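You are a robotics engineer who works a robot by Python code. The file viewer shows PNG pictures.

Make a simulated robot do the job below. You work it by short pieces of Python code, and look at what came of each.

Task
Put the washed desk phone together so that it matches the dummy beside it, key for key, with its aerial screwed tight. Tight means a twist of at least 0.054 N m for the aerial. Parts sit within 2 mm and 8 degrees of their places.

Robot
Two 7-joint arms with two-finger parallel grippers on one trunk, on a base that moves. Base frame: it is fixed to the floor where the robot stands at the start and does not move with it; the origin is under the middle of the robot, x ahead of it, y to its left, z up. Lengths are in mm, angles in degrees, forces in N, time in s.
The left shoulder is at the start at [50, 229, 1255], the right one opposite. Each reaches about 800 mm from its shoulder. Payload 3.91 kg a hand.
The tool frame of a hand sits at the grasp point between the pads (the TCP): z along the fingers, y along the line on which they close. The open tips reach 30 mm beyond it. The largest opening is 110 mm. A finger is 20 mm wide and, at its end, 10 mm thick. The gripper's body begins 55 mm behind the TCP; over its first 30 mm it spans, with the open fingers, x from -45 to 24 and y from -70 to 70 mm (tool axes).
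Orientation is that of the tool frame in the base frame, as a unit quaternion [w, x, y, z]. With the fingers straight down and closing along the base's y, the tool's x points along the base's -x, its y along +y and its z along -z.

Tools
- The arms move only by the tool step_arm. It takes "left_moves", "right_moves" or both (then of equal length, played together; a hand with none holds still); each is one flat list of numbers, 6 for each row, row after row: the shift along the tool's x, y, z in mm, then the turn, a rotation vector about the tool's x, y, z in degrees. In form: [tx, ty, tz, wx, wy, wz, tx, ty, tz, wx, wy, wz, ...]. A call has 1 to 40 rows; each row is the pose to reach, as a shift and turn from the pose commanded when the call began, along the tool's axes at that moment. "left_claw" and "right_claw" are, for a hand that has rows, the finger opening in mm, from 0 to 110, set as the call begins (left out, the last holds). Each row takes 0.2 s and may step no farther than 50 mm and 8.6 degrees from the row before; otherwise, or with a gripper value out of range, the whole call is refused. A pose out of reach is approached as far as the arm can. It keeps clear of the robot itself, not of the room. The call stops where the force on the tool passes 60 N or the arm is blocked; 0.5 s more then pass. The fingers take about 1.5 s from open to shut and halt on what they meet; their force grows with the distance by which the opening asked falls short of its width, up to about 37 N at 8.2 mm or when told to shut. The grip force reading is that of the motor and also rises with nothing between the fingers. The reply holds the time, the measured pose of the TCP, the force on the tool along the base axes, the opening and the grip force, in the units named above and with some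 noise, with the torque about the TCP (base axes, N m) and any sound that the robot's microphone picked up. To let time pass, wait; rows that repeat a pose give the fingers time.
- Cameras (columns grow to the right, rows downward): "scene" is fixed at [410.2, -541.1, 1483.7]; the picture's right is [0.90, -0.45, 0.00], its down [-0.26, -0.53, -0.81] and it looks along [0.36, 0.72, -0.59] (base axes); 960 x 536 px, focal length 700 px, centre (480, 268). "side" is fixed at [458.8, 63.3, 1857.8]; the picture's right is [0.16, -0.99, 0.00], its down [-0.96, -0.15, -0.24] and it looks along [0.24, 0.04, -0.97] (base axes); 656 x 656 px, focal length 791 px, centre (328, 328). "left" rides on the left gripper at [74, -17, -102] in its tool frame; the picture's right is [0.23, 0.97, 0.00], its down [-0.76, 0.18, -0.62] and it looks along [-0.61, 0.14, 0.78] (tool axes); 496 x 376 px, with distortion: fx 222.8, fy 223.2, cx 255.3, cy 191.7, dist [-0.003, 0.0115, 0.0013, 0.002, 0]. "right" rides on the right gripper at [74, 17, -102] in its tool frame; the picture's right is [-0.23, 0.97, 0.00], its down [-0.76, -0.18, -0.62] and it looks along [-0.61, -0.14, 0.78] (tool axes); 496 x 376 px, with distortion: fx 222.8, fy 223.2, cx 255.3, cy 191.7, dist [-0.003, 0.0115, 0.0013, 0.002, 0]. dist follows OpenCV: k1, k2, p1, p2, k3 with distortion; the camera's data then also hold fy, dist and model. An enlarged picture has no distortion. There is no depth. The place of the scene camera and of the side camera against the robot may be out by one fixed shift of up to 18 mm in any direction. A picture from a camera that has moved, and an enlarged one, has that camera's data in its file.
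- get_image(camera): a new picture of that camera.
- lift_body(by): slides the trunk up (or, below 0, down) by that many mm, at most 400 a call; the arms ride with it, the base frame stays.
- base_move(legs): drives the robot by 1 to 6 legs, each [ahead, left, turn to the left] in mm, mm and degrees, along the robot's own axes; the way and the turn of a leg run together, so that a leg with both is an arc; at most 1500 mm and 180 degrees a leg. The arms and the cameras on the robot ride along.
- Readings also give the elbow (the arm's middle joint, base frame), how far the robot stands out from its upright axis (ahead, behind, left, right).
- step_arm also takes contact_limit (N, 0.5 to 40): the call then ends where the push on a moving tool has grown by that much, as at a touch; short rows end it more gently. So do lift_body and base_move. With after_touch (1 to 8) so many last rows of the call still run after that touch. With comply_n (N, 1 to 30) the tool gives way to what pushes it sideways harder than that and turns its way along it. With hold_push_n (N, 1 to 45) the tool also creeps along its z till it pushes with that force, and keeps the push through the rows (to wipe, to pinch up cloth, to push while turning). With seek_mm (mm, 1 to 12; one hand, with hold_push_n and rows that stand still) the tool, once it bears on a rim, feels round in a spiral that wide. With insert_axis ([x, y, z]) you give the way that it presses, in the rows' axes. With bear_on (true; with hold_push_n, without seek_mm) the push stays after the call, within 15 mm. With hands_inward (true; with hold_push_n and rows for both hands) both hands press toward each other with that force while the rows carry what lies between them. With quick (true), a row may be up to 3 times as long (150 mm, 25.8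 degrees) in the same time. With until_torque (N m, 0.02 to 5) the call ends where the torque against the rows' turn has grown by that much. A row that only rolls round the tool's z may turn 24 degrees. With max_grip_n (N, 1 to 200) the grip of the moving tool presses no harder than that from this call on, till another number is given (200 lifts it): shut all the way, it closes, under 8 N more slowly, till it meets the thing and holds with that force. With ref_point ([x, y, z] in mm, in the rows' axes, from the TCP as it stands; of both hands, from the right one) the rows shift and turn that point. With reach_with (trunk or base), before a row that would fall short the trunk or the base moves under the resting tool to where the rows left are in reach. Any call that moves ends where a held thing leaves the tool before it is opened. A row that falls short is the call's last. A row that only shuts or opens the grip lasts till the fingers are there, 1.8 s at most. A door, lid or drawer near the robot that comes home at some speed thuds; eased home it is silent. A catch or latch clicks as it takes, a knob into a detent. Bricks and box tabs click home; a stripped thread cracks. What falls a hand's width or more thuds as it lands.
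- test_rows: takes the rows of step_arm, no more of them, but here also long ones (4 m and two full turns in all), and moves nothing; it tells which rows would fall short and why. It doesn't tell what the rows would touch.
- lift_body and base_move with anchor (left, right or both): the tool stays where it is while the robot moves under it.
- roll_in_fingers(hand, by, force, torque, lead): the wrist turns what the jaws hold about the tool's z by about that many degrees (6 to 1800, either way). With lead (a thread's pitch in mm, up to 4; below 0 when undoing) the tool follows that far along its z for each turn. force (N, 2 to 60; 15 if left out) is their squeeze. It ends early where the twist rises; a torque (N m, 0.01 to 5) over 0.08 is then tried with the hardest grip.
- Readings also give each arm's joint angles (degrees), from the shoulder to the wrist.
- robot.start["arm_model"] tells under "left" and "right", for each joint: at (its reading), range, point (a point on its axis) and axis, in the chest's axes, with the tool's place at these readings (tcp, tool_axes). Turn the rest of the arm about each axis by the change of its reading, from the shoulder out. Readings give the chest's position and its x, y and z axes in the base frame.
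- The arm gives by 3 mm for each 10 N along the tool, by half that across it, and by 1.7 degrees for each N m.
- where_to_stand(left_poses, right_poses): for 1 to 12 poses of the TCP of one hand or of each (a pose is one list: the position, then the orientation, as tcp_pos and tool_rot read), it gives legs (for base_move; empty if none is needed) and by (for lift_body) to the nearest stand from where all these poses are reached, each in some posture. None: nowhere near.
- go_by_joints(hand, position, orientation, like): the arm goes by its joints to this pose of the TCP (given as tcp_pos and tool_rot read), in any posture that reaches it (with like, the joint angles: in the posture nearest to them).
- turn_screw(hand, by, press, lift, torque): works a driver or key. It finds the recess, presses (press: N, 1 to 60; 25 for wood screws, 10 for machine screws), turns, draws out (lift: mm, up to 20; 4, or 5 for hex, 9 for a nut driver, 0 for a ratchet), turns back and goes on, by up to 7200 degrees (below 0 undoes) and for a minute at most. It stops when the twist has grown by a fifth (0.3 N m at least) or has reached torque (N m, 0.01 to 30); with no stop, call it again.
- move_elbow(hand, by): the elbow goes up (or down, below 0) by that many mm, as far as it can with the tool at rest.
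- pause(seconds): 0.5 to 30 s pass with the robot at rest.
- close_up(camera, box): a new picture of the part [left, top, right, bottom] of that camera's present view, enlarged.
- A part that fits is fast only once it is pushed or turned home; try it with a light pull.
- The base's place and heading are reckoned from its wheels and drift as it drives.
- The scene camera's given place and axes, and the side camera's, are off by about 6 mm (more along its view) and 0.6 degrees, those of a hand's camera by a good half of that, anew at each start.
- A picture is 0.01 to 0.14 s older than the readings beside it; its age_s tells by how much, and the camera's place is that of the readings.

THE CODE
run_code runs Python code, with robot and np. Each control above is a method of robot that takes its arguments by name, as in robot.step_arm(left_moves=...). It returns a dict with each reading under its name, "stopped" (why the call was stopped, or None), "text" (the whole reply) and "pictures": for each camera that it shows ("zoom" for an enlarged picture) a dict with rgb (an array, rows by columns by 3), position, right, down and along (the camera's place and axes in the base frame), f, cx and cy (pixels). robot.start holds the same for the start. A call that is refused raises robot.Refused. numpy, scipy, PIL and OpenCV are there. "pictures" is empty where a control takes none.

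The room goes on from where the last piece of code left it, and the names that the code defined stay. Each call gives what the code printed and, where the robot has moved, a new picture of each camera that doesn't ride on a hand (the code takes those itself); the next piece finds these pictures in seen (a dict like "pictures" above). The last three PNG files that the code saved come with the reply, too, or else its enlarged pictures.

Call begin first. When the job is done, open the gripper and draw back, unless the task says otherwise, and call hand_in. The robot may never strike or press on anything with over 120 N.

Request:
begin()

```text
The code runs in /workdir/runs/start0.
t: 0.0
left_tcp_pos: [314.4, 158.2, 1121.6]
left_tool_rot: [0.0, 0.0, 1.0, 0.0]
left_contact_force: [0.3, 0.6, 0.8]
left_ft_torque: [0.02, 0.02, 0.0]
left_gripper_width: 109.8
left_gripper_force: 0.0
left_joint angles: [97.7, 50.0, -85.3, 133.1, 100.9, -94.3, 83.7]
left_elbow: [261.7, 457.0, 1283.6]
right_tcp_pos: [401.8, -109.9, 1118.6]
right_tool_rot: [0.0, 0.001, 1.0, 0.0]
right_contact_force: [0.1, -1.7, 0.3]
right_ft_torque: [0.0, 0.02, -0.02]
right_gripper_width: 110.0
right_gripper_force: 0.0
right_joint angles: [89.6, 35.5, -79.6, 111.8, -86.5, 99.5, -103.3]
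right_elbow: [316.1, -393.8, 1255.9]
trunk travel left (down, up): [-475.0, 28.0]
robot x, y, heading: [-0.3, -1.3, -0.0]
stands out: [447.0, 295.0, 514.0, 455.0]
chest position: [0.1, 1.0, 1255.1]
chest axes: [[1.0, 0.0, 0.0], [0.0, 1.0, 0.0], [0.0, 0.0, 1.0]]
at 0 s; pictures: scene, side
```

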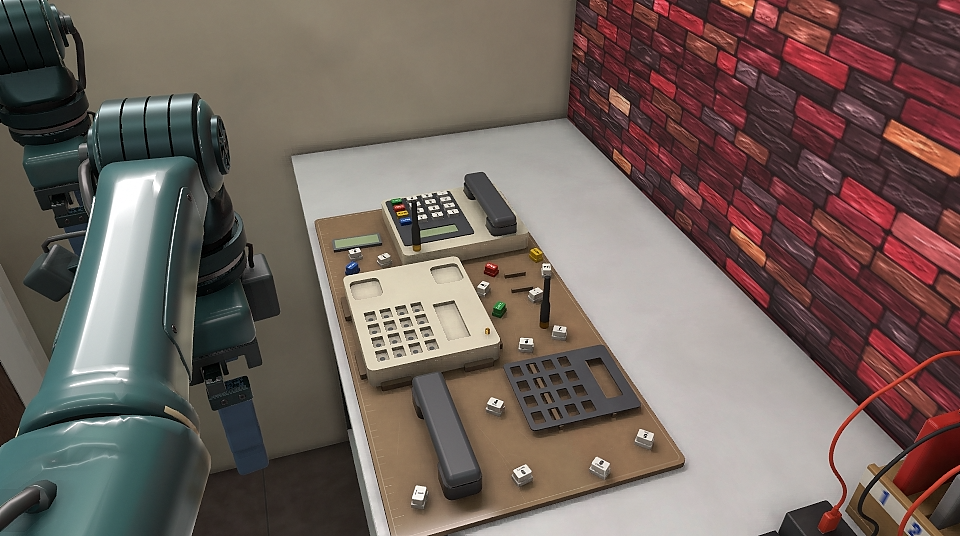

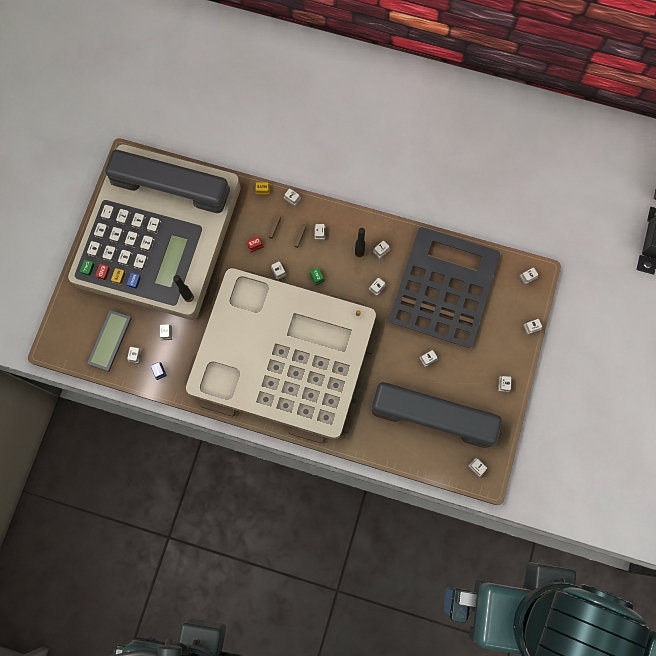

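```python
import json
print({k:v for k,v in robot.start.items() if k not in('pictures','text')})
from PIL import Image
def save(p,name):
    Image.fromarray(p['rgb']).save(name)
r=robot.close_up(camera='side',box=[50,130,260,340]); z1=r['pictures']['zoom']; save(z1,'a.png')
print({k:v for k,v in z1.items() if k!='rgb'}, z1['rgb'].shape)
r=robot.close_up(camera='side',box=[180,250,390,460]); z2=r['pictures']['zoom']; save(z2,'b.png')
r=robot.close_up(camera='side',box=[220,150,410,340]); z3=r['pictures']['zoom']; save(z3,'c.png')
```

```text
{'stopped': None, 't': 0.0, 'left_tcp_pos': [314.4, 158.2, 1121.6], 'left_tool_rot': [0.0, 0.0, 1.0, 0.0], 'left_contact_force': [0.3, 0.6, 0.8], 'left_ft_torque': [0.02, 0.02, 0.0], 'left_gripper_width': 109.8, 'left_gripper_force': 0.0, 'left_joint angles': [97.7, 50.0, -85.3, 133.1, 100.9, -94.3, 83.7], 'left_elbow': [261.7, 457.0, 1283.6], 'right_tcp_pos': [401.8, -109.9, 1118.6], 'right_tool_rot': [0.0, 0.001, 1.0, 0.0], 'right_contact_force': [0.1, -1.7, 0.3], 'right_ft_torque': [0.0, 0.02, -0.02], 'right_gripper_width': 110.0, 'right_gripper_force': 0.0, 'right_joint angles': [89.6, 35.5, -79.6, 111.8, -86.5, 99.5, -103.3], 'right_elbow': [316.1, -393.8, 1255.9], 'trunk travel left (down, up)': [-475.0, 28.0], 'robot x, y, heading': [-0.3, -1.3, -0.0], 'stands out': [447.0, 295.0, 514.0, 455.0], 'chest position': [0.1, 1.0, 1255.1], 'chest axes': [[1.0, 0.0, 0.0], [0.0, 1.0, 0.0], [0.0, 0.0, 1.0]], 'arm_model': {'left': {'at': [97.72, 50.0, -85.32, 133.07, 100.92, -94.3, 83.7], 'range': [[-66.0, 170.0], [-23.0, 147.0], [-147.0, 147.0], [2.0, 144.0], [-164.0, 164.0], [-115.0, 115.0], [-172.0, 172.0]], 'point': [[50.0, 164.6, 0.0], [50.0, 229.0, 0.0], [109.2, 300.2, 8.0], [262.4, 453.7, 30.4], [292.4, 360.9, 41.4], [314.8, 158.8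, 56.7], [314.7, 158.8, 1.7]], 'axis': [[0.0, -1.0, 0.0], [-0.1343, 0.0, 0.9909], [-0.637, -0.766, -0.0863], [0.1958, -0.0525, -0.9792], [-0.1096, 0.9911, -0.075], [-0.9939, -0.1099, 0.0006], [0.0006, 0.0, 1.0]], 'slides': [False, False, False, False, False, False, False], 'tcp': [314.6, 158.7, -133.3], 'tool_axes': [[-1.0, -0.0002, 0.0006], [-0.0002, 1.0, 0.0], [-0.0006, 0.0, -1.0]]}, 'right': {'at': [89.56, 35.52, -79.57, 111.85, -86.52, 99.48, -103.32], 'range': [[-66.0, 170.0], [-23.0, 147.0], [-147.0, 147.0], [2.0, 144.0], [-164.0, 164.0], [-115.0, 115.0], [-172.0, 172.0]], 'point': [[50.0, -164.6, 0.0], [50.0, -229.0, 0.0], [125.7, -283.0, -0.6], [313.8, -393.1, 1.6], [355.1, -305.8, 18.8], [401.8, -110.2, 52.7], [401.8, -110.1, -2.3]], 'axis': [[0.0, -1.0, 0.0], [-0.0076, 0.0, -1.0], [0.8139, -0.581, -0.0062], [-0.0977, -0.1473, 0.9843], [0.2288, 0.9592, 0.1663], [-0.9727, 0.232, -0.0002], [0.0005, 0.0015, -1.0]], 'slides': [False, False, False, False, False, False, False], 'tcp': [401.9, -109.9, -137.3], 'tool_axes': [[-1.0, 0.0017, -0.0005], [0.0017, 1.0, 0.0015], [0.0005, 0.0015, -1.0]]}}}
{'position': array([ 458.8,   63.3, 1857.8]), 'right': array([ 0.1578, -0.9875,  0.    ]), 'down': array([-0.9583, -0.1532, -0.2413]), 'along': array([ 0.2382,  0.0381, -0.9705]), 'f': 2470.2, 'cx': 868.4, 'cy': 618.5, 'age_s': 0.04} (656, 656, 3)
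at 0 s; pictures: a.png, b.png, c.png
```

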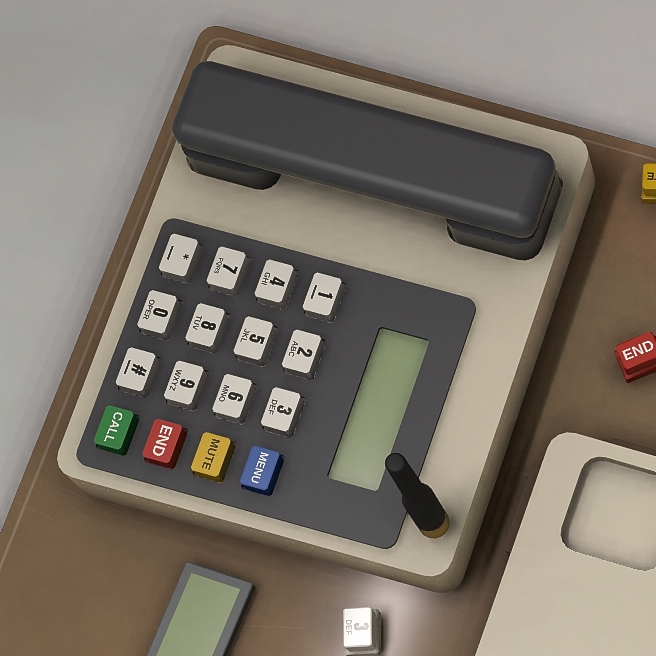

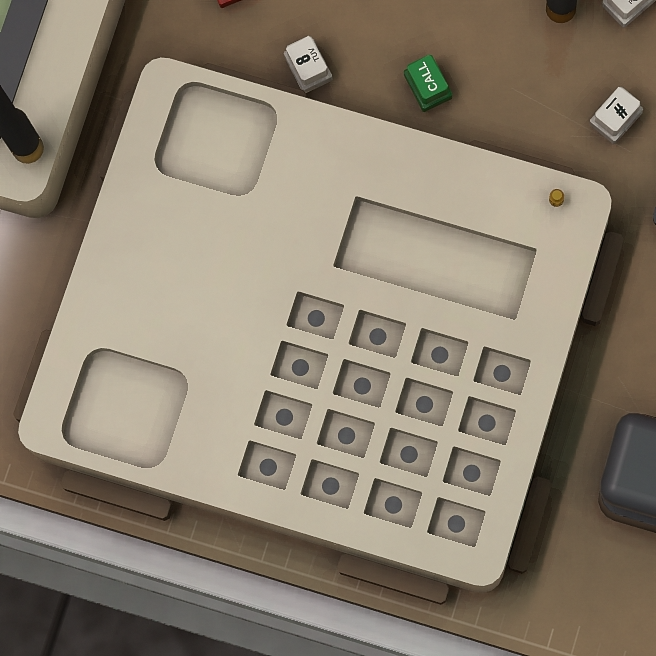

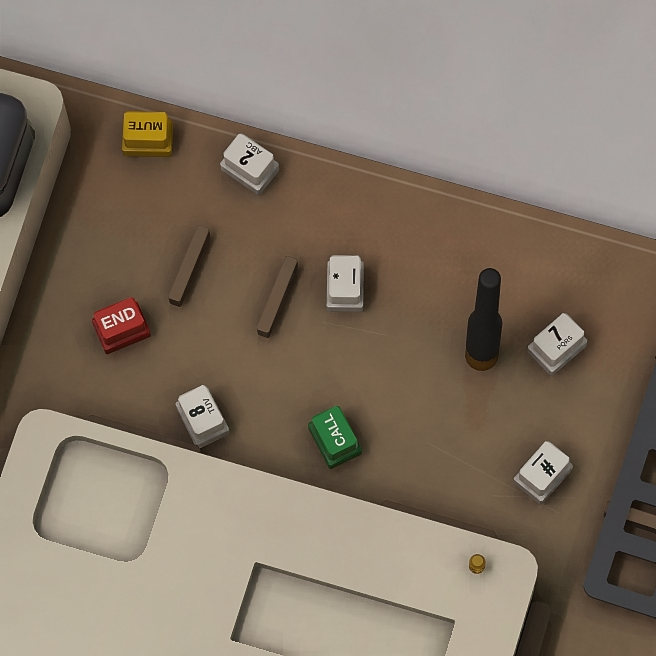

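```python
r=robot.close_up(camera='side',box=[370,210,560,400]); z4=r['pictures']['zoom']; save(z4,'a.png')
r=robot.close_up(camera='side',box=[360,330,550,520]); z5=r['pictures']['zoom']; save(z5,'b.png')
r=robot.close_up(camera='side',box=[70,280,200,410]); z6=r['pictures']['zoom']; save(z6,'c.png')
```

```text
at 0 s; pictures: a.png, b.png, c.png
```

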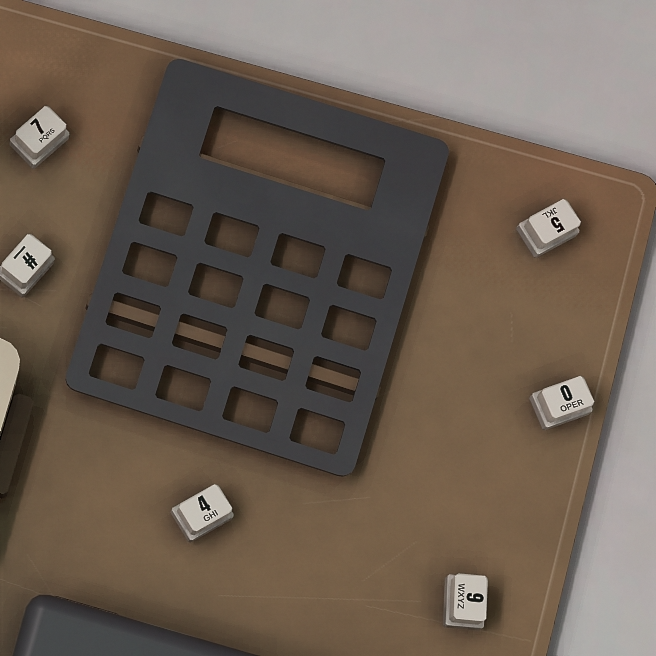

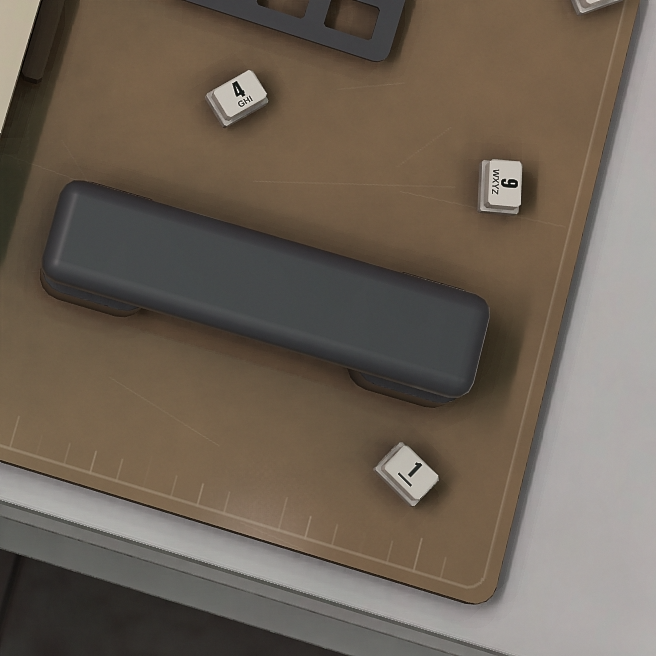

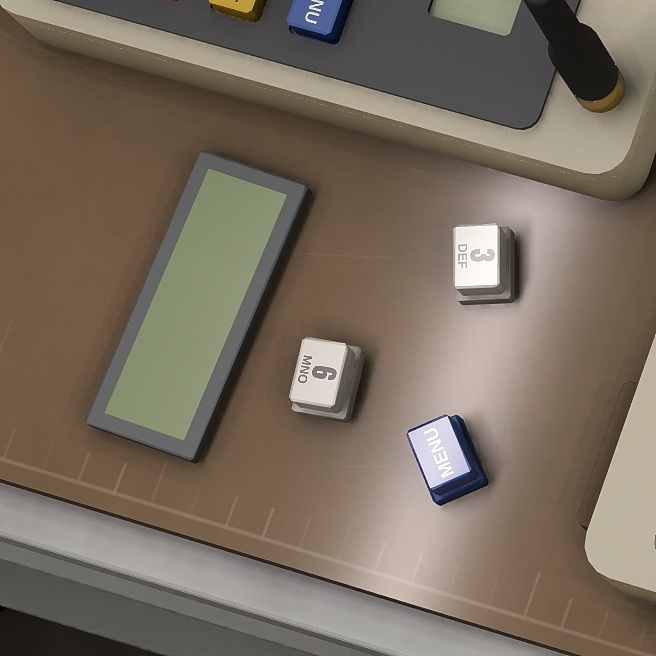

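```python
r=robot.close_up(camera='scene',box=[320,160,570,300]); s1=r['pictures']['zoom']; save(s1,'a.png')
r=robot.close_up(camera='scene',box=[330,245,590,395]); s2=r['pictures']['zoom']; save(s2,'b.png')
r=robot.close_up(camera='scene',box=[390,335,700,520]); s3=r['pictures']['zoom']; save(s3,'c.png')
```

```text
at 0 s; pictures: a.png, b.png, c.png
```

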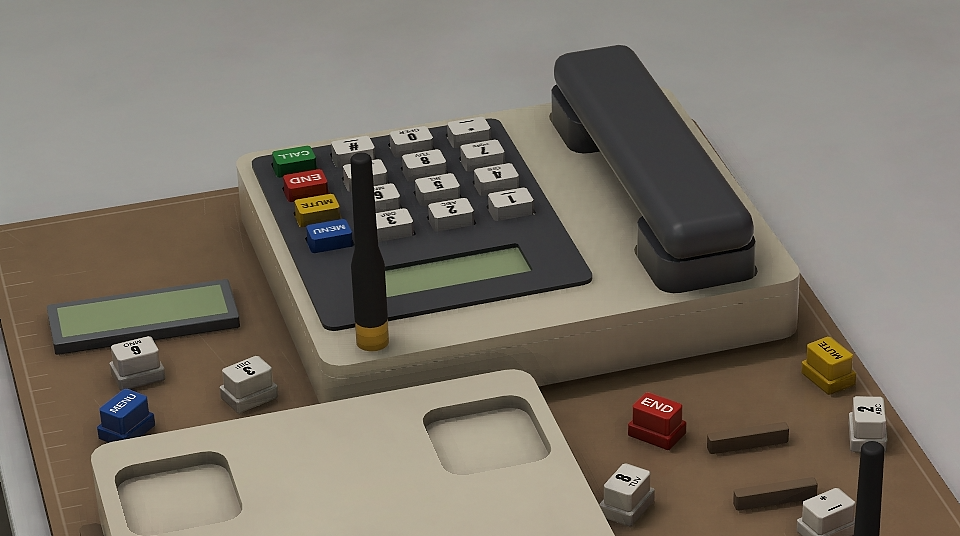

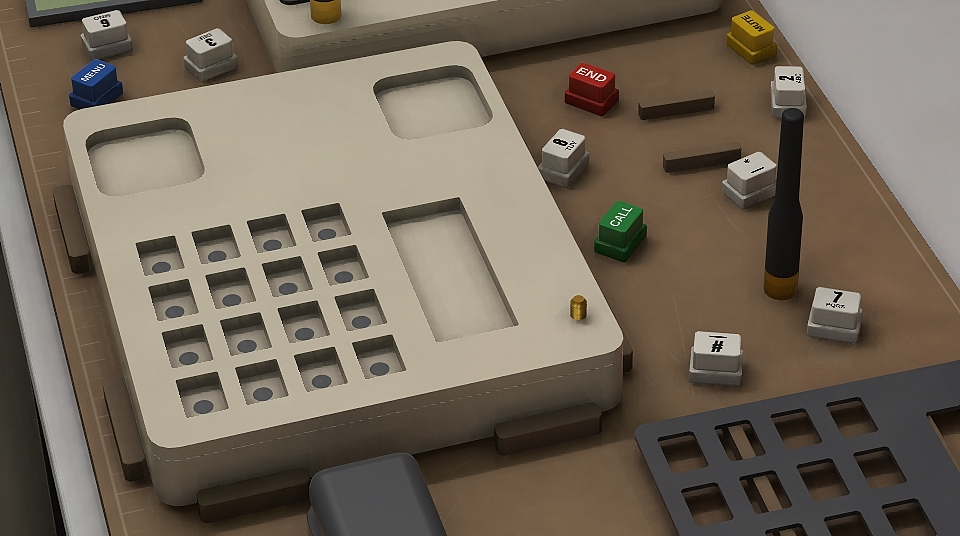

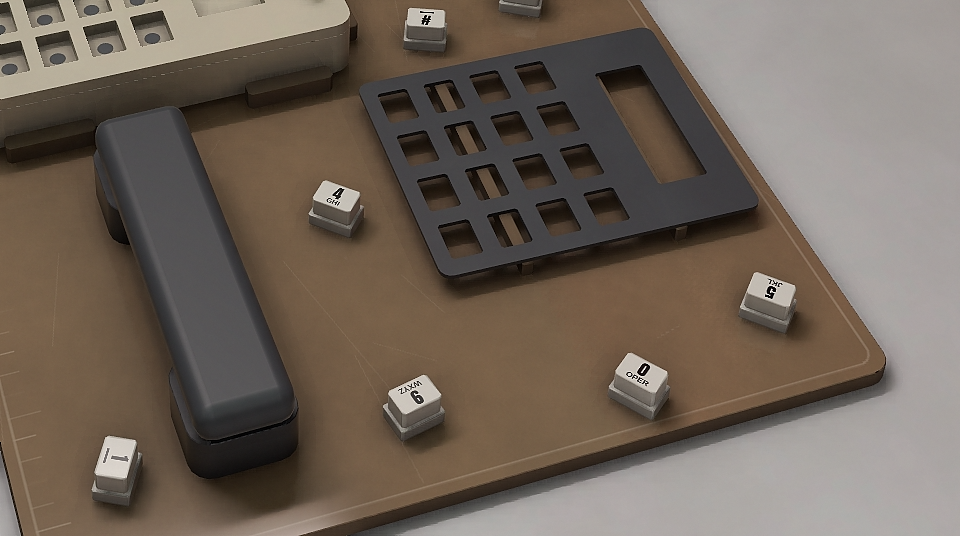

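```python
import cv2, time
from scipy.spatial.transform import Rotation as Rot
np.set_printoptions(precision=2,suppress=True,linewidth=150)
def ray(p,u,v):
    if 'dist' in p and p['dist'] is not None:
        K=np.array([[p['f'],0,p['cx']],[0,p.get('fy',p['f']),p['cy']],[0,0,1.]])
        x,y=cv2.undistortPoints(np.array([[[u,v]]],float),K,np.array(p['dist'],float))[0,0]
    else:
        x=(u-p['cx'])/p['f']; y=(v-p['cy'])/p.get('fy',p['f'])
    d=np.array(p['along'])+x*np.array(p['right'])+y*np.array(p['down'])
    return np.array(p['position'],float), d/np.linalg.norm(d)
def tri(*obs):
    A=np.zeros((3,3));b=np.zeros(3);rs=[]
    for p,u,v in obs:
        o,d=ray(p,u,v);M=np.eye(3)-np.outer(d,d);A+=M;b+=M@o;rs.append((o,M))
    X=np.linalg.solve(A,b)
    return X,[round(float(np.linalg.norm(M@(X-o))),2) for o,M in rs]
def onz(p,u,v,z):
    o,d=ray(p,u,v);return o+d*(z-o[2])/d[2]
print('stud',tri((z2,557,195),(s2,578,299)))
print('dome11',tri((z2,316,318),(s2,327,233)))
print('dome44',tri((z2,456,523),(s2,203,406)))
print('dome41',tri((z2,268,467),(s2,161,267)))
print('dome14',tri((z2,502,373),(s2,379,368)))
print('disp corner',tri((z2,356,197),(s2,460,198)),tri((z2,536,249),(s2,518,324)),tri((z2,334,267),(s2,382,212)),tri((z2,516,319),(s2,437,341)))
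print('aerial top',tri((z3,489,276),(s2,792,116)))
print('CALL',tri((z3,334,430),(s2,621,215)))
print('END',tri((z3,119,317),(s2,592,75)))
print('MUTE',tri((z3,146,126),(s2,752,24)))
print('4',tri((z4,205,507),(s3,337,196)))
print('0',tri((z4,567,398),(s3,640,372)))
print('1',tri((z5,411,471),(s3,117,455)))
print('plate win',tri((z4,216,106),(s3,643,65)),tri((z4,385,158),(s3,707,174)))
print('lcd',tri((z6,203,152),(s1,230,282)),tri((z6,87,423),(s1,48,311)))
print('dummy aerial top',tri((z1,395,461),(s1,360,158)))
print(robot.start['pictures'].keys())
l=robot.get_image(camera='left')['pictures']['left']; r_=robot.get_image(camera='right')['pictures']['right']
print({k:v for k,v in l.items() if k!='rgb'})
save(l,'a.png');save(r_,'b.png')
```

```text
stud (array([723.09,  66.59, 887.57]), [0.07, 0.07])
dome11 (array([660.42, 155.61, 875.33]), [0.63, 0.63])
dome44 (array([586.04,  86.25, 875.96]), [0.14, 0.14])
dome41 (array([597.05, 164.07, 875.96]), [0.56, 0.56])
dome14 (array([649.16,  77.52, 875.22]), [0.11, 0.11])
disp corner (array([712.4 , 147.7 , 879.41]), [0.85, 0.85]) (array([701.32,  71.66, 880.08]), [0.01, 0.01]) (array([681.49, 151.47, 880.95]), [0.79, 0.79]) (array([670.92,  75.25, 881.18]), [0.03, 0.03])
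aerial top (array([817.07,  78.23, 931.03]), [0.15, 0.15])
CALL (array([772.85, 128.34, 863.26]), [0.57, 0.57])
END (array([805.59, 217.71, 862.25]), [0.94, 0.94])
MUTE (array([886.04, 221.71, 861.09]), [0.94, 0.94])
4 (array([684.92, -32.04, 863.39]), [0.8, 0.8])
0 (array([ 747.28, -160.83,  862.46]), [1.65, 1.65])
1 (array([ 555.92, -110.08,  866.34]), [1.38, 1.38])
plate win (array([846.14, -16.91, 855.76]), [0.01, 0.01]) (array([834.15, -83.79, 855.42]), [1.26, 1.26])
lcd (array([686.66, 389.01, 854.05]), [2.76, 2.76]) (array([611.17, 402.44, 853.91]), [2.28, 2.28])
dummy aerial top (array([712.06, 284.87, 964.3 ]), [1.53, 1.53])
dict_keys(['scene', 'right', 'left', 'side'])
{'position': array([ 239.7,  140.9, 1223.2]), 'right': array([-0.23,  0.97,  0.  ]), 'down': array([0.76, 0.18, 0.62]), 'along': array([ 0.6 ,  0.14, -0.78]), 'f': 222.8, 'cx': 255.3, 'cy': 191.7, 'fy': 223.2, 'dist': array([-0.  ,  0.01,  0.  ,  0.  ,  0.  ]), 'model': 'radial', 'age_s': 0.048}
at 0 s; pictures: a.png, b.png
```

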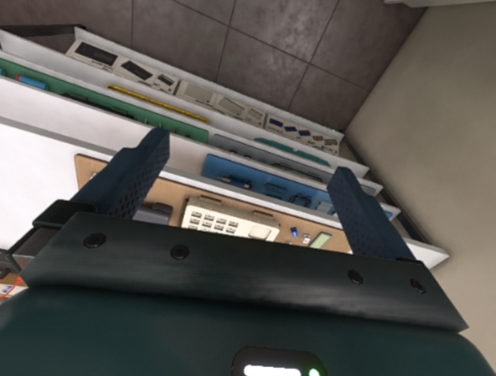

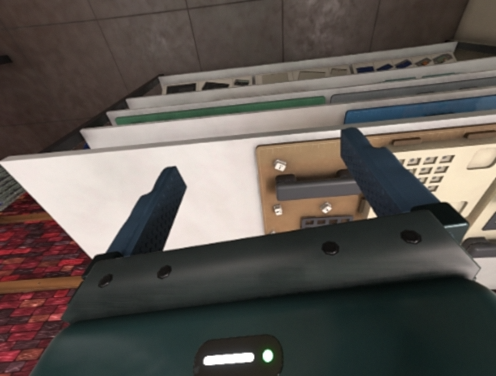

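```python
S0=robot.start['pictures']['side']; C0=robot.start['pictures']['scene']
for uv in [(0,365),(328,465),(656,566)]: print(onz(S0,*uv,845))
def Rdown(yaw):
    # tool pointing down; yaw=0: tool x=-X, y=+Y
    return Rot.from_euler('z',yaw,degrees=True)*Rot.from_quat([0,1,0,0])
def q_of(R):
    x,y,z,w=R.as_quat(); return [float(w),float(x),float(y),float(z)]
def R_of(q): return Rot.from_quat([q[1],q[2],q[3],q[0]])
P=[[886,222,885],[870,180,885],[650,395,885],[556,-110,885],[747,-161,885],[815,-150,885],[586,86,905],[723,67,1000]]
print(robot.where_to_stand(left_poses=[p+q_of(Rdown(-8)) for p in P])['text'])
print(robot.where_to_stand(left_poses=[p+q_of(Rdown(-8)) for p in P[:3]+P[6:]],right_poses=[p+q_of(Rdown(-8)) for p in P[3:]])['text'])
print([m for m in dir(robot) if not m.startswith('_')])
```

```text
[590.75 517.73 845.  ]
[531.02  74.86 845.  ]
[ 473.6  -342.15  845.  ]
legs: [[150.0, 75.0, 0.0], [0.0, 0.0, -60.0]]
by: -100.0
legs: None
by: None
['Refused', 'start']
at 0 s; pictures: scene, side
```

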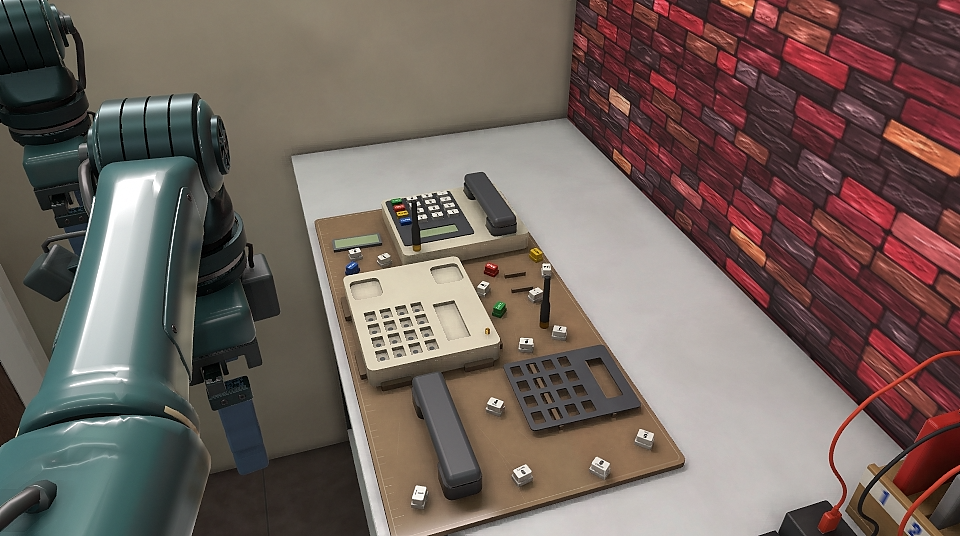

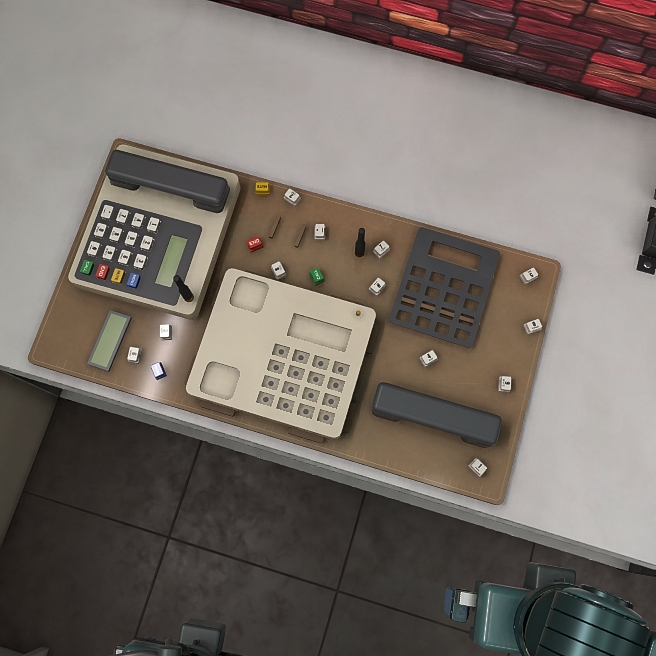

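```python
st=dict(robot.start)
def upd(r):
    global st
    for k,v in r.items():
        if k not in ('pictures',): st[k]=v
    return r
def pose(h='left'):
    return np.array(st[h+'_tcp_pos'],float), R_of(st[h+'_tool_rot'])
def rows_to(p0,R0,p1,R1,step=30,astep=7,n=None):
    d=R0.inv().apply(np.array(p1,float)-p0); w=(R0.inv()*R1).as_rotvec(degrees=True)
    if n is None: n=int(max(1,np.ceil(np.linalg.norm(d)/step),np.ceil(np.linalg.norm(w)/astep)))
    return [list(d*(i/n))+list(w*(i/n)) for i in range(1,n+1)]
def flat(rows): return [float(x) for r in rows for x in r]
def brief(h='left'):
    p,R=pose(h); x=R.apply([-1,0,0]); z=R.apply([0,0,1])
    return f"t={st['t']} {h} p={p} yaw={np.degrees(np.arctan2(x[1],x[0])):.1f} z={np.round(z,3).tolist()} F={st[h+'_contact_force']} w={st[h+'_gripper_width']} gf={st[h+'_gripper_force']} stop={st.get('stopped')}"
def move(p1=None,R1=None,h='left',claw=None,step=30,astep=7,hold=0,n=None,quiet=False,**kw):
    p0,R0=pose(h)
    if p1 is None: p1=p0
    if R1 is None: R1=R0
    rows=rows_to(p0,R0,p1,R1,step,astep,n); rows+= [rows[-1]]*hold
    a={h+'_moves':flat(rows)}
    if claw is not None: a[h+'_claw']=float(claw)
    r=upd(robot.step_arm(**a,**kw))
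    if not quiet: print(brief(h))
    return r
def cam(c='left'): return robot.get_image(camera=c)['pictures'][c]
def zoom(c,box): return robot.close_up(camera=c,box=[int(round(b)) for b in box])['pictures']['zoom']
print(onz(C0,293,156,845),onz(C0,570,118,845),onz(C0,900,440,845))
p,R=pose()
t0=time.time()
r=move(p,R*Rot.from_euler('y',40,degrees=True))
print(time.time()-t0, r['text'], r['pictures'].keys())
save(cam(),'a.png')
```

```text
[635.23 743.82 845.  ] [1223.9   652.92  845.  ] [1084.58 -276.82  845.  ]
t=1.7 left p=[ 314.2  158.4 1122.1] yaw=0.0 z=[-0.641, -0.004, -0.767] F=[-0.3, 0.4, -0.3] w=109.8 gf=0.0 stop=None
0.8548438549041748 t: 1.7
left_tcp_pos: [314.2, 158.4, 1122.1]
left_tool_rot: [-0.341, -0.001, 0.94, -0.002]
left_contact_force: [-0.3, 0.4, -0.3]
left_ft_torque: [0.0, 0.01, 0.05]
left_gripper_width: 109.8
left_gripper_force: 0.0
left_joint angles: [89.7, 42.3, -87.3, 107.5, 128.3, -107.5, 72.1]
left_elbow: [290.8, 423.2, 1253.2]
right_tcp_pos: [401.7, -109.9, 1118.6]
right_tool_rot: [0.0, 0.001, 1.0, 0.0]
right_contact_force: [-0.8, 0.5, 0.0]
right_ft_torque: [0.01, 0.03, -0.01]
right_gripper_width: 110.0
right_gripper_force: 0.0
right_joint angles: [89.6, 35.5, -79.6, 111.8, -86.5, 99.5, -103.3]
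right_elbow: [316.1, -393.8, 1255.9]
left joints allow a turn about the tool's z of: [250.0, -130.0]
trunk travel left (down, up): [-475.0, 28.0]
robot x, y, heading: [-0.3, -1.3, -0.0]
stands out: [491.0, 295.0, 483.0, 455.0]
chest position: [0.0, 1.0, 1255.1]
chest axes: [[1.0, 0.0, 0.0001], [0.0, 1.0, 0.0], [-0.0001, 0.0, 1.0]] dict_keys([])
at 2 s; pictures: scene, side, a.png
```

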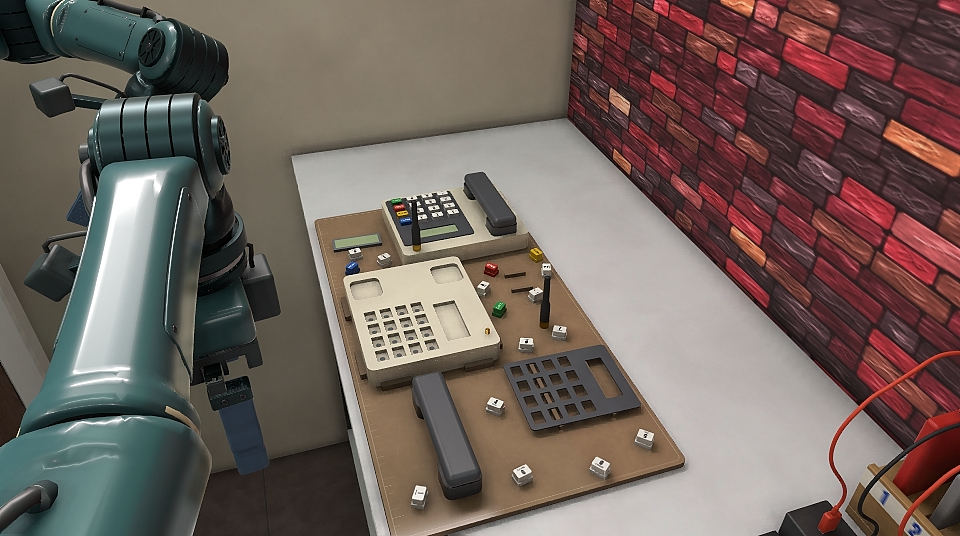

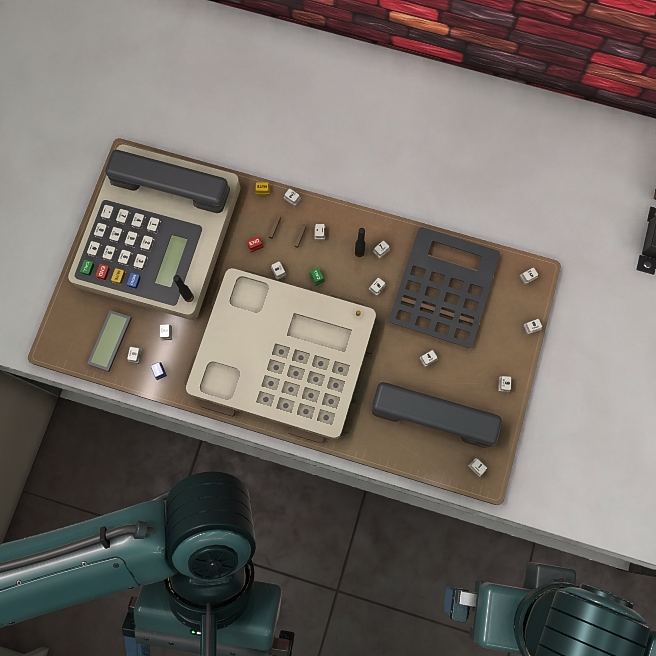

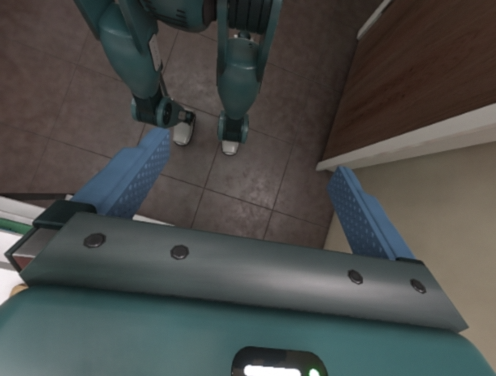

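```python
move([314,158,1122],Rdown(0))
r=upd(robot.base_move(legs=[[140,70,0],[0,0,-60]]))
print(r['text'])
```

```text
t=3.4 left p=[ 314.2  159.4 1123.6] yaw=0.0 z=[0.0, 0.004, -1.0] F=[-0.6, 0.3, -0.4] w=109.8 gf=0.0 stop=None
t: 7.3
left_tcp_pos: [435.2, -118.8, 1121.6]
left_tool_rot: [0.0, 0.495, 0.869, 0.002]
left_contact_force: [0.1, -0.1, -0.6]
left_ft_torque: [0.01, 0.01, -0.03]
left_gripper_width: 109.8
left_gripper_force: 0.1
left_joint angles: [97.4, 49.8, -84.9, 133.2, 101.0, -94.7, 84.1]
left_elbow: [662.7, 74.0, 1283.2]
right_tcp_pos: [249.6, -332.2, 1117.5]
right_tool_rot: [0.001, 0.496, 0.868, 0.002]
right_contact_force: [0.0, 0.6, 0.0]
right_ft_torque: [0.02, 0.01, -0.04]
right_gripper_width: 110.0
right_gripper_force: 0.0
right_joint angles: [89.5, 35.6, -79.6, 111.9, -86.6, 99.4, -103.3]
right_elbow: [-40.7, -400.2, 1254.5]
trunk travel left (down, up): [-475.0, 28.0]
robot x, y, heading: [138.5, 71.7, -59.5]
stands out: [447.0, 295.0, 513.0, 456.0]
chest position: [139.4, 69.0, 1255.1]
chest axes: [[0.5103, -0.86, 0.0], [0.86, 0.5103, 0.0004], [-0.0003, -0.0002, 1.0]]
at 7 s; pictures: scene, side
```

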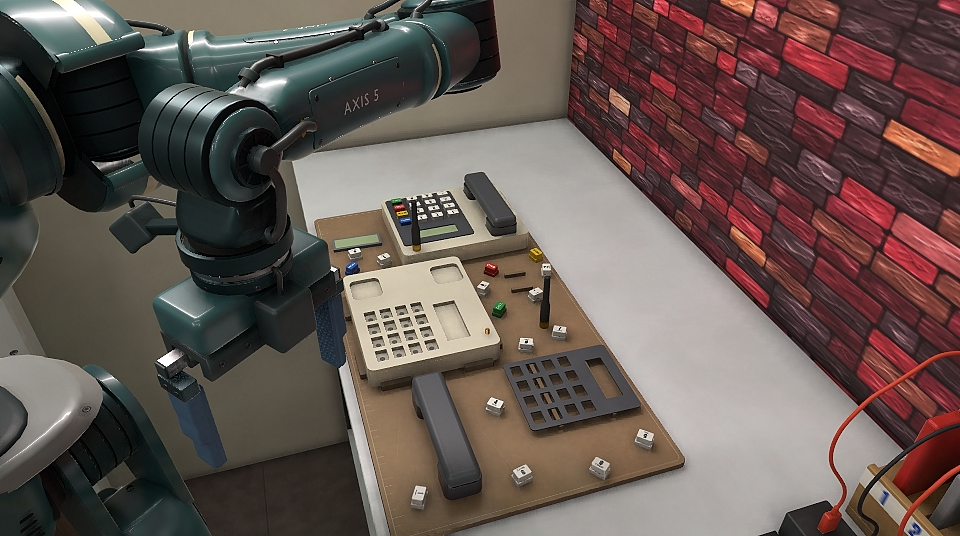

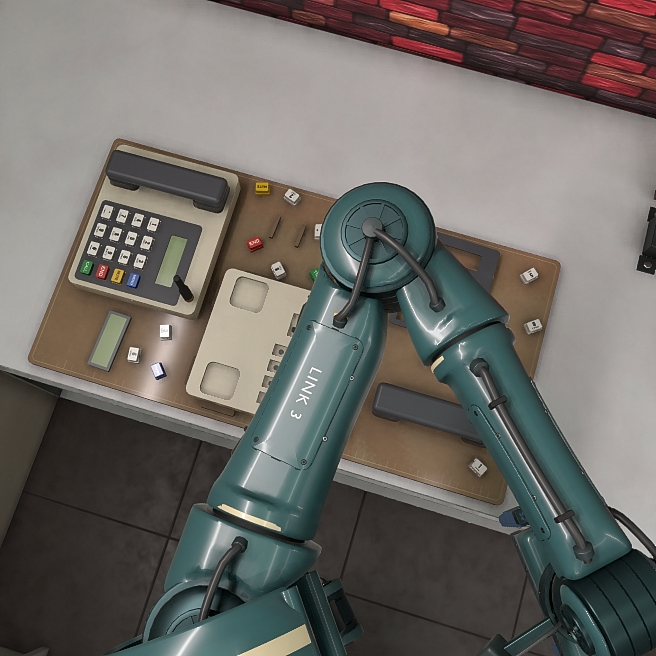

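```python
def test(p1,R1,h='left'):
    p0,R0=pose(h); rows=rows_to(p0,R0,p1,R1,n=1)
    return robot.test_rows(**{h+'_moves':flat(rows)})['text']
for p in P+[[620,120,1000]]:
    print(p,test(p,Rdown(-8)))
```

```text
[886, 222, 885] every row is in reach
[870, 180, 885] every row is in reach
[650, 395, 885] left hand would fall short: row 1 (row 1: joint 4 at its end (1 is at the shoulder); short by 533.0 mm and 45.0 degrees; another posture of the arm reaches the last pose; with reach_with the robot looks for a place from which the rows are in reach)
[556, -110, 885] every row is in reach
[747, -161, 885] every row is in reach
[815, -150, 885] every row is in reach
[586, 86, 905] every row is in reach
[723, 67, 1000] every row is in reach
[620, 120, 1000] left hand would fall short: row 1 (row 1: joint 4 at its end (1 is at the shoulder); short by 209.0 mm and 33.0 degrees; another posture of the arm reaches the last pose; with reach_with the robot looks for a place from which the rows are in reach)
at 7 s; pictures: scene, side
```

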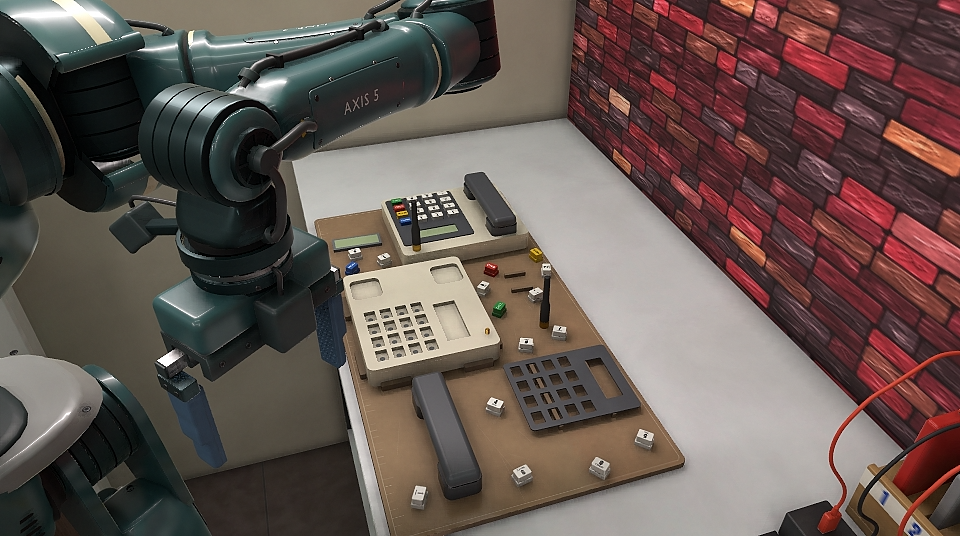

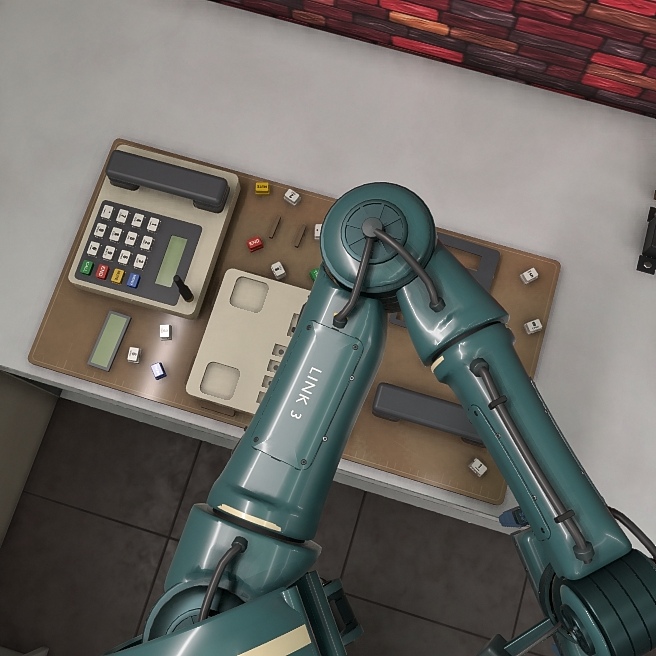

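```python
def path_rows(wps,h='left',step=30,astep=7,hold=0,start=None):
    p0,R0=start if start is not None else pose(h); rows=[]; pa,Ra=p0,R0
    for p1,R1 in wps:
        p1=np.array(p1,float); w=(Ra.inv()*R1).as_rotvec(degrees=True)
        n=int(max(1,np.ceil(np.linalg.norm(p1-pa)/step),np.ceil(np.linalg.norm(w)/astep)))
        for i in range(1,n+1):
            p=pa+(p1-pa)*i/n; R=Ra*Rot.from_rotvec(w*i/n,degrees=True)
            rows.append(list(R0.inv().apply(p-p0))+list((R0.inv()*R).as_rotvec(degrees=True)))
        pa,Ra=p1,R1
    return rows+[rows[-1]]*hold
def path(wps,h='left',claw=None,step=30,astep=7,hold=0,check=True,quiet=False,**kw):
    rows=path_rows(wps,h,step,astep,hold)
    assert len(rows)<=40,len(rows)
    a={h+'_moves':flat(rows)}
    if check:
        t=robot.test_rows(**a)['text']
        if 'every row is in reach' not in t: raise RuntimeError(t)
    if claw is not None: a[h+'_claw']=float(claw)
    r=upd(robot.step_arm(**a,**kw))
    if not quiet: print(brief(h))
    return r
r=path([([600,-90,1060],Rdown(-40)),([670,20,1020],Rdown(-20)),([660,120,980],Rdown(-8))],claw=60)
print(r['text'])
save(cam(),'a.png')
```

```text
t=10.8 left p=[659.4 122.2 982.1] yaw=-7.9 z=[-0.0, -0.006, -1.0] F=[0.4, 0.2, -0.1] w=60.5 gf=0.0 stop=None
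t: 10.8
left_tcp_pos: [659.4, 122.2, 982.1]
left_tool_rot: [0.0, 0.069, 0.998, -0.003]
left_contact_force: [0.4, 0.2, -0.1]
left_ft_torque: [0.0, -0.01, 0.0]
left_gripper_width: 60.5
left_gripper_force: 0.0
left_joint angles: [78.8, 114.7, -99.8, 126.7, 81.7, -71.0, 64.3]
left_elbow: [555.8, 388.0, 1272.2]
right_tcp_pos: [249.8, -332.0, 1117.4]
right_tool_rot: [0.0, 0.496, 0.868, 0.001]
right_contact_force: [-0.1, 0.0, 0.1]
right_ft_torque: [0.0, -0.02, 0.02]
right_gripper_width: 110.0
right_gripper_force: 0.1
right_joint angles: [89.8, 35.5, -79.4, 111.8, -86.2, 99.7, -103.3]
right_elbow: [-39.0, -398.8, 1257.0]
left joints allow a turn about the tool's z of: [230.0, -110.0]
trunk travel left (down, up): [-475.0, 28.0]
robot x, y, heading: [138.5, 71.7, -59.5]
stands out: [447.0, 295.0, 574.0, 455.0]
chest position: [138.3, 69.8, 1252.4]
chest axes: [[0.5103, -0.86, 0.0], [0.86, 0.5103, 0.0001], [-0.0001, 0.0, 1.0]]
at 11 s; pictures: scene, side, a.png
```

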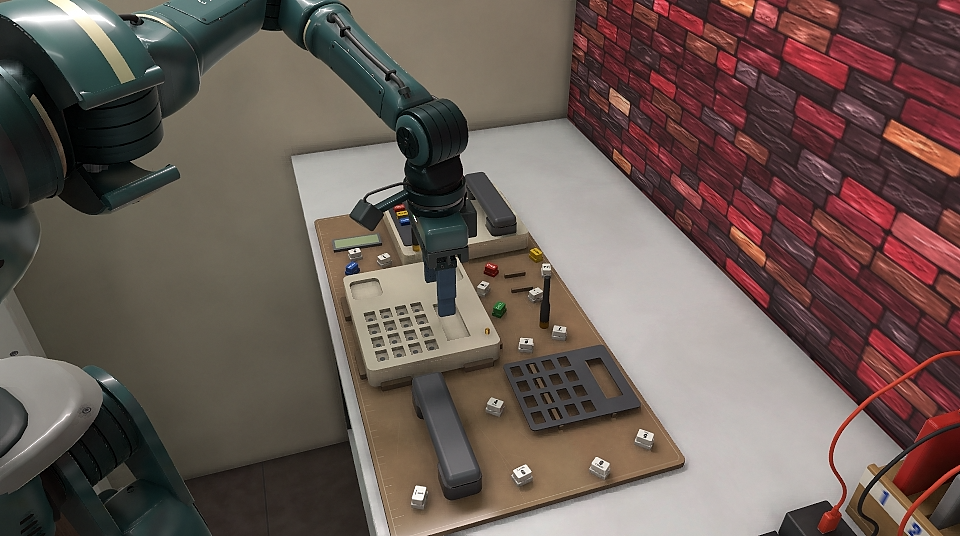

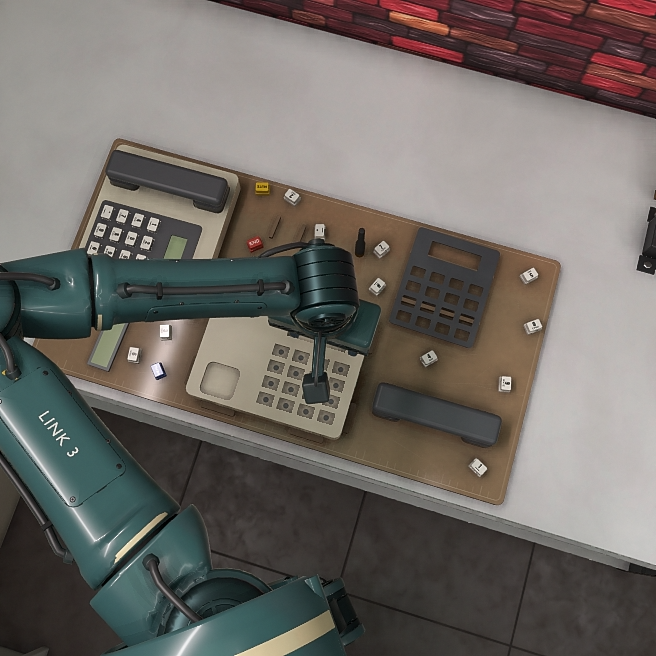

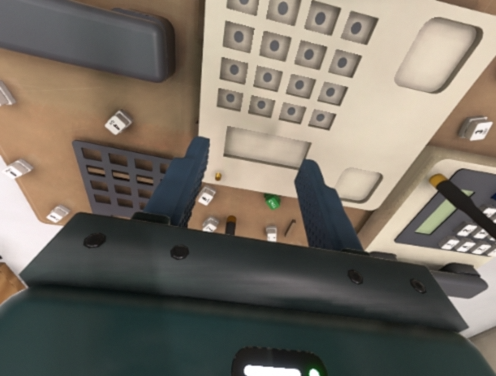

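```python
for i in range(4):
    r=robot.get_image(camera='left'); p=r['pictures']['left']
    print({k:v for k,v in r.items() if k.startswith('left_t')}, np.array(p['position']).tolist(), np.array(p['along']).tolist())
print(r['text'])
z=zoom('left',[190,0,400,160]); print({k:(v if k!='rgb' else v.shape) for k,v in z.items()}); save(z,'a.png')
for i in range(4):
    upd(robot.pause(seconds=0.5)); print(st['left_tcp_pos'],st['left_tool_rot'],st['left_contact_force'],st['chest position'])
```

```text
{} [583.9, 115.7, 1084.1] [0.6216, 0.0516, -0.7817]
{} [583.9, 115.7, 1084.1] [0.6216, 0.0516, -0.7817]
{} [583.9, 115.7, 1084.1] [0.6216, 0.0516, -0.7817]
{} [583.9, 115.7, 1084.1] [0.6216, 0.0516, -0.7817]
taken
{'position': array([ 583.9,  115.7, 1084.1]), 'right': array([-0.09,  1.  , -0.01]), 'down': array([0.78, 0.07, 0.62]), 'along': array([ 0.62,  0.05, -0.78]), 'f': 524.0, 'cx': 155.6, 'cy': 449.6, 'age_s': 0.046, 'rgb': (375, 496, 3)}
[659.9, 122.0, 982.0] [0.0, 0.069, 0.998, -0.002] [-0.3, -0.4, 0.8] [138.3, 69.8, 1252.4]
[659.9, 122.0, 982.1] [0.0, 0.07, 0.998, -0.002] [-0.3, 0.3, 0.2] [138.3, 69.8, 1252.4]
[659.9, 121.9, 982.1] [0.0, 0.07, 0.998, -0.002] [0.2, 0.4, 0.8] [138.3, 69.8, 1252.4]
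[659.9, 121.9, 982.1] [0.0, 0.07, 0.998, -0.002] [-0.5, 0.8, 0.1] [138.3, 69.8, 1252.4]
at 13 s; pictures: scene, side, a.png
```

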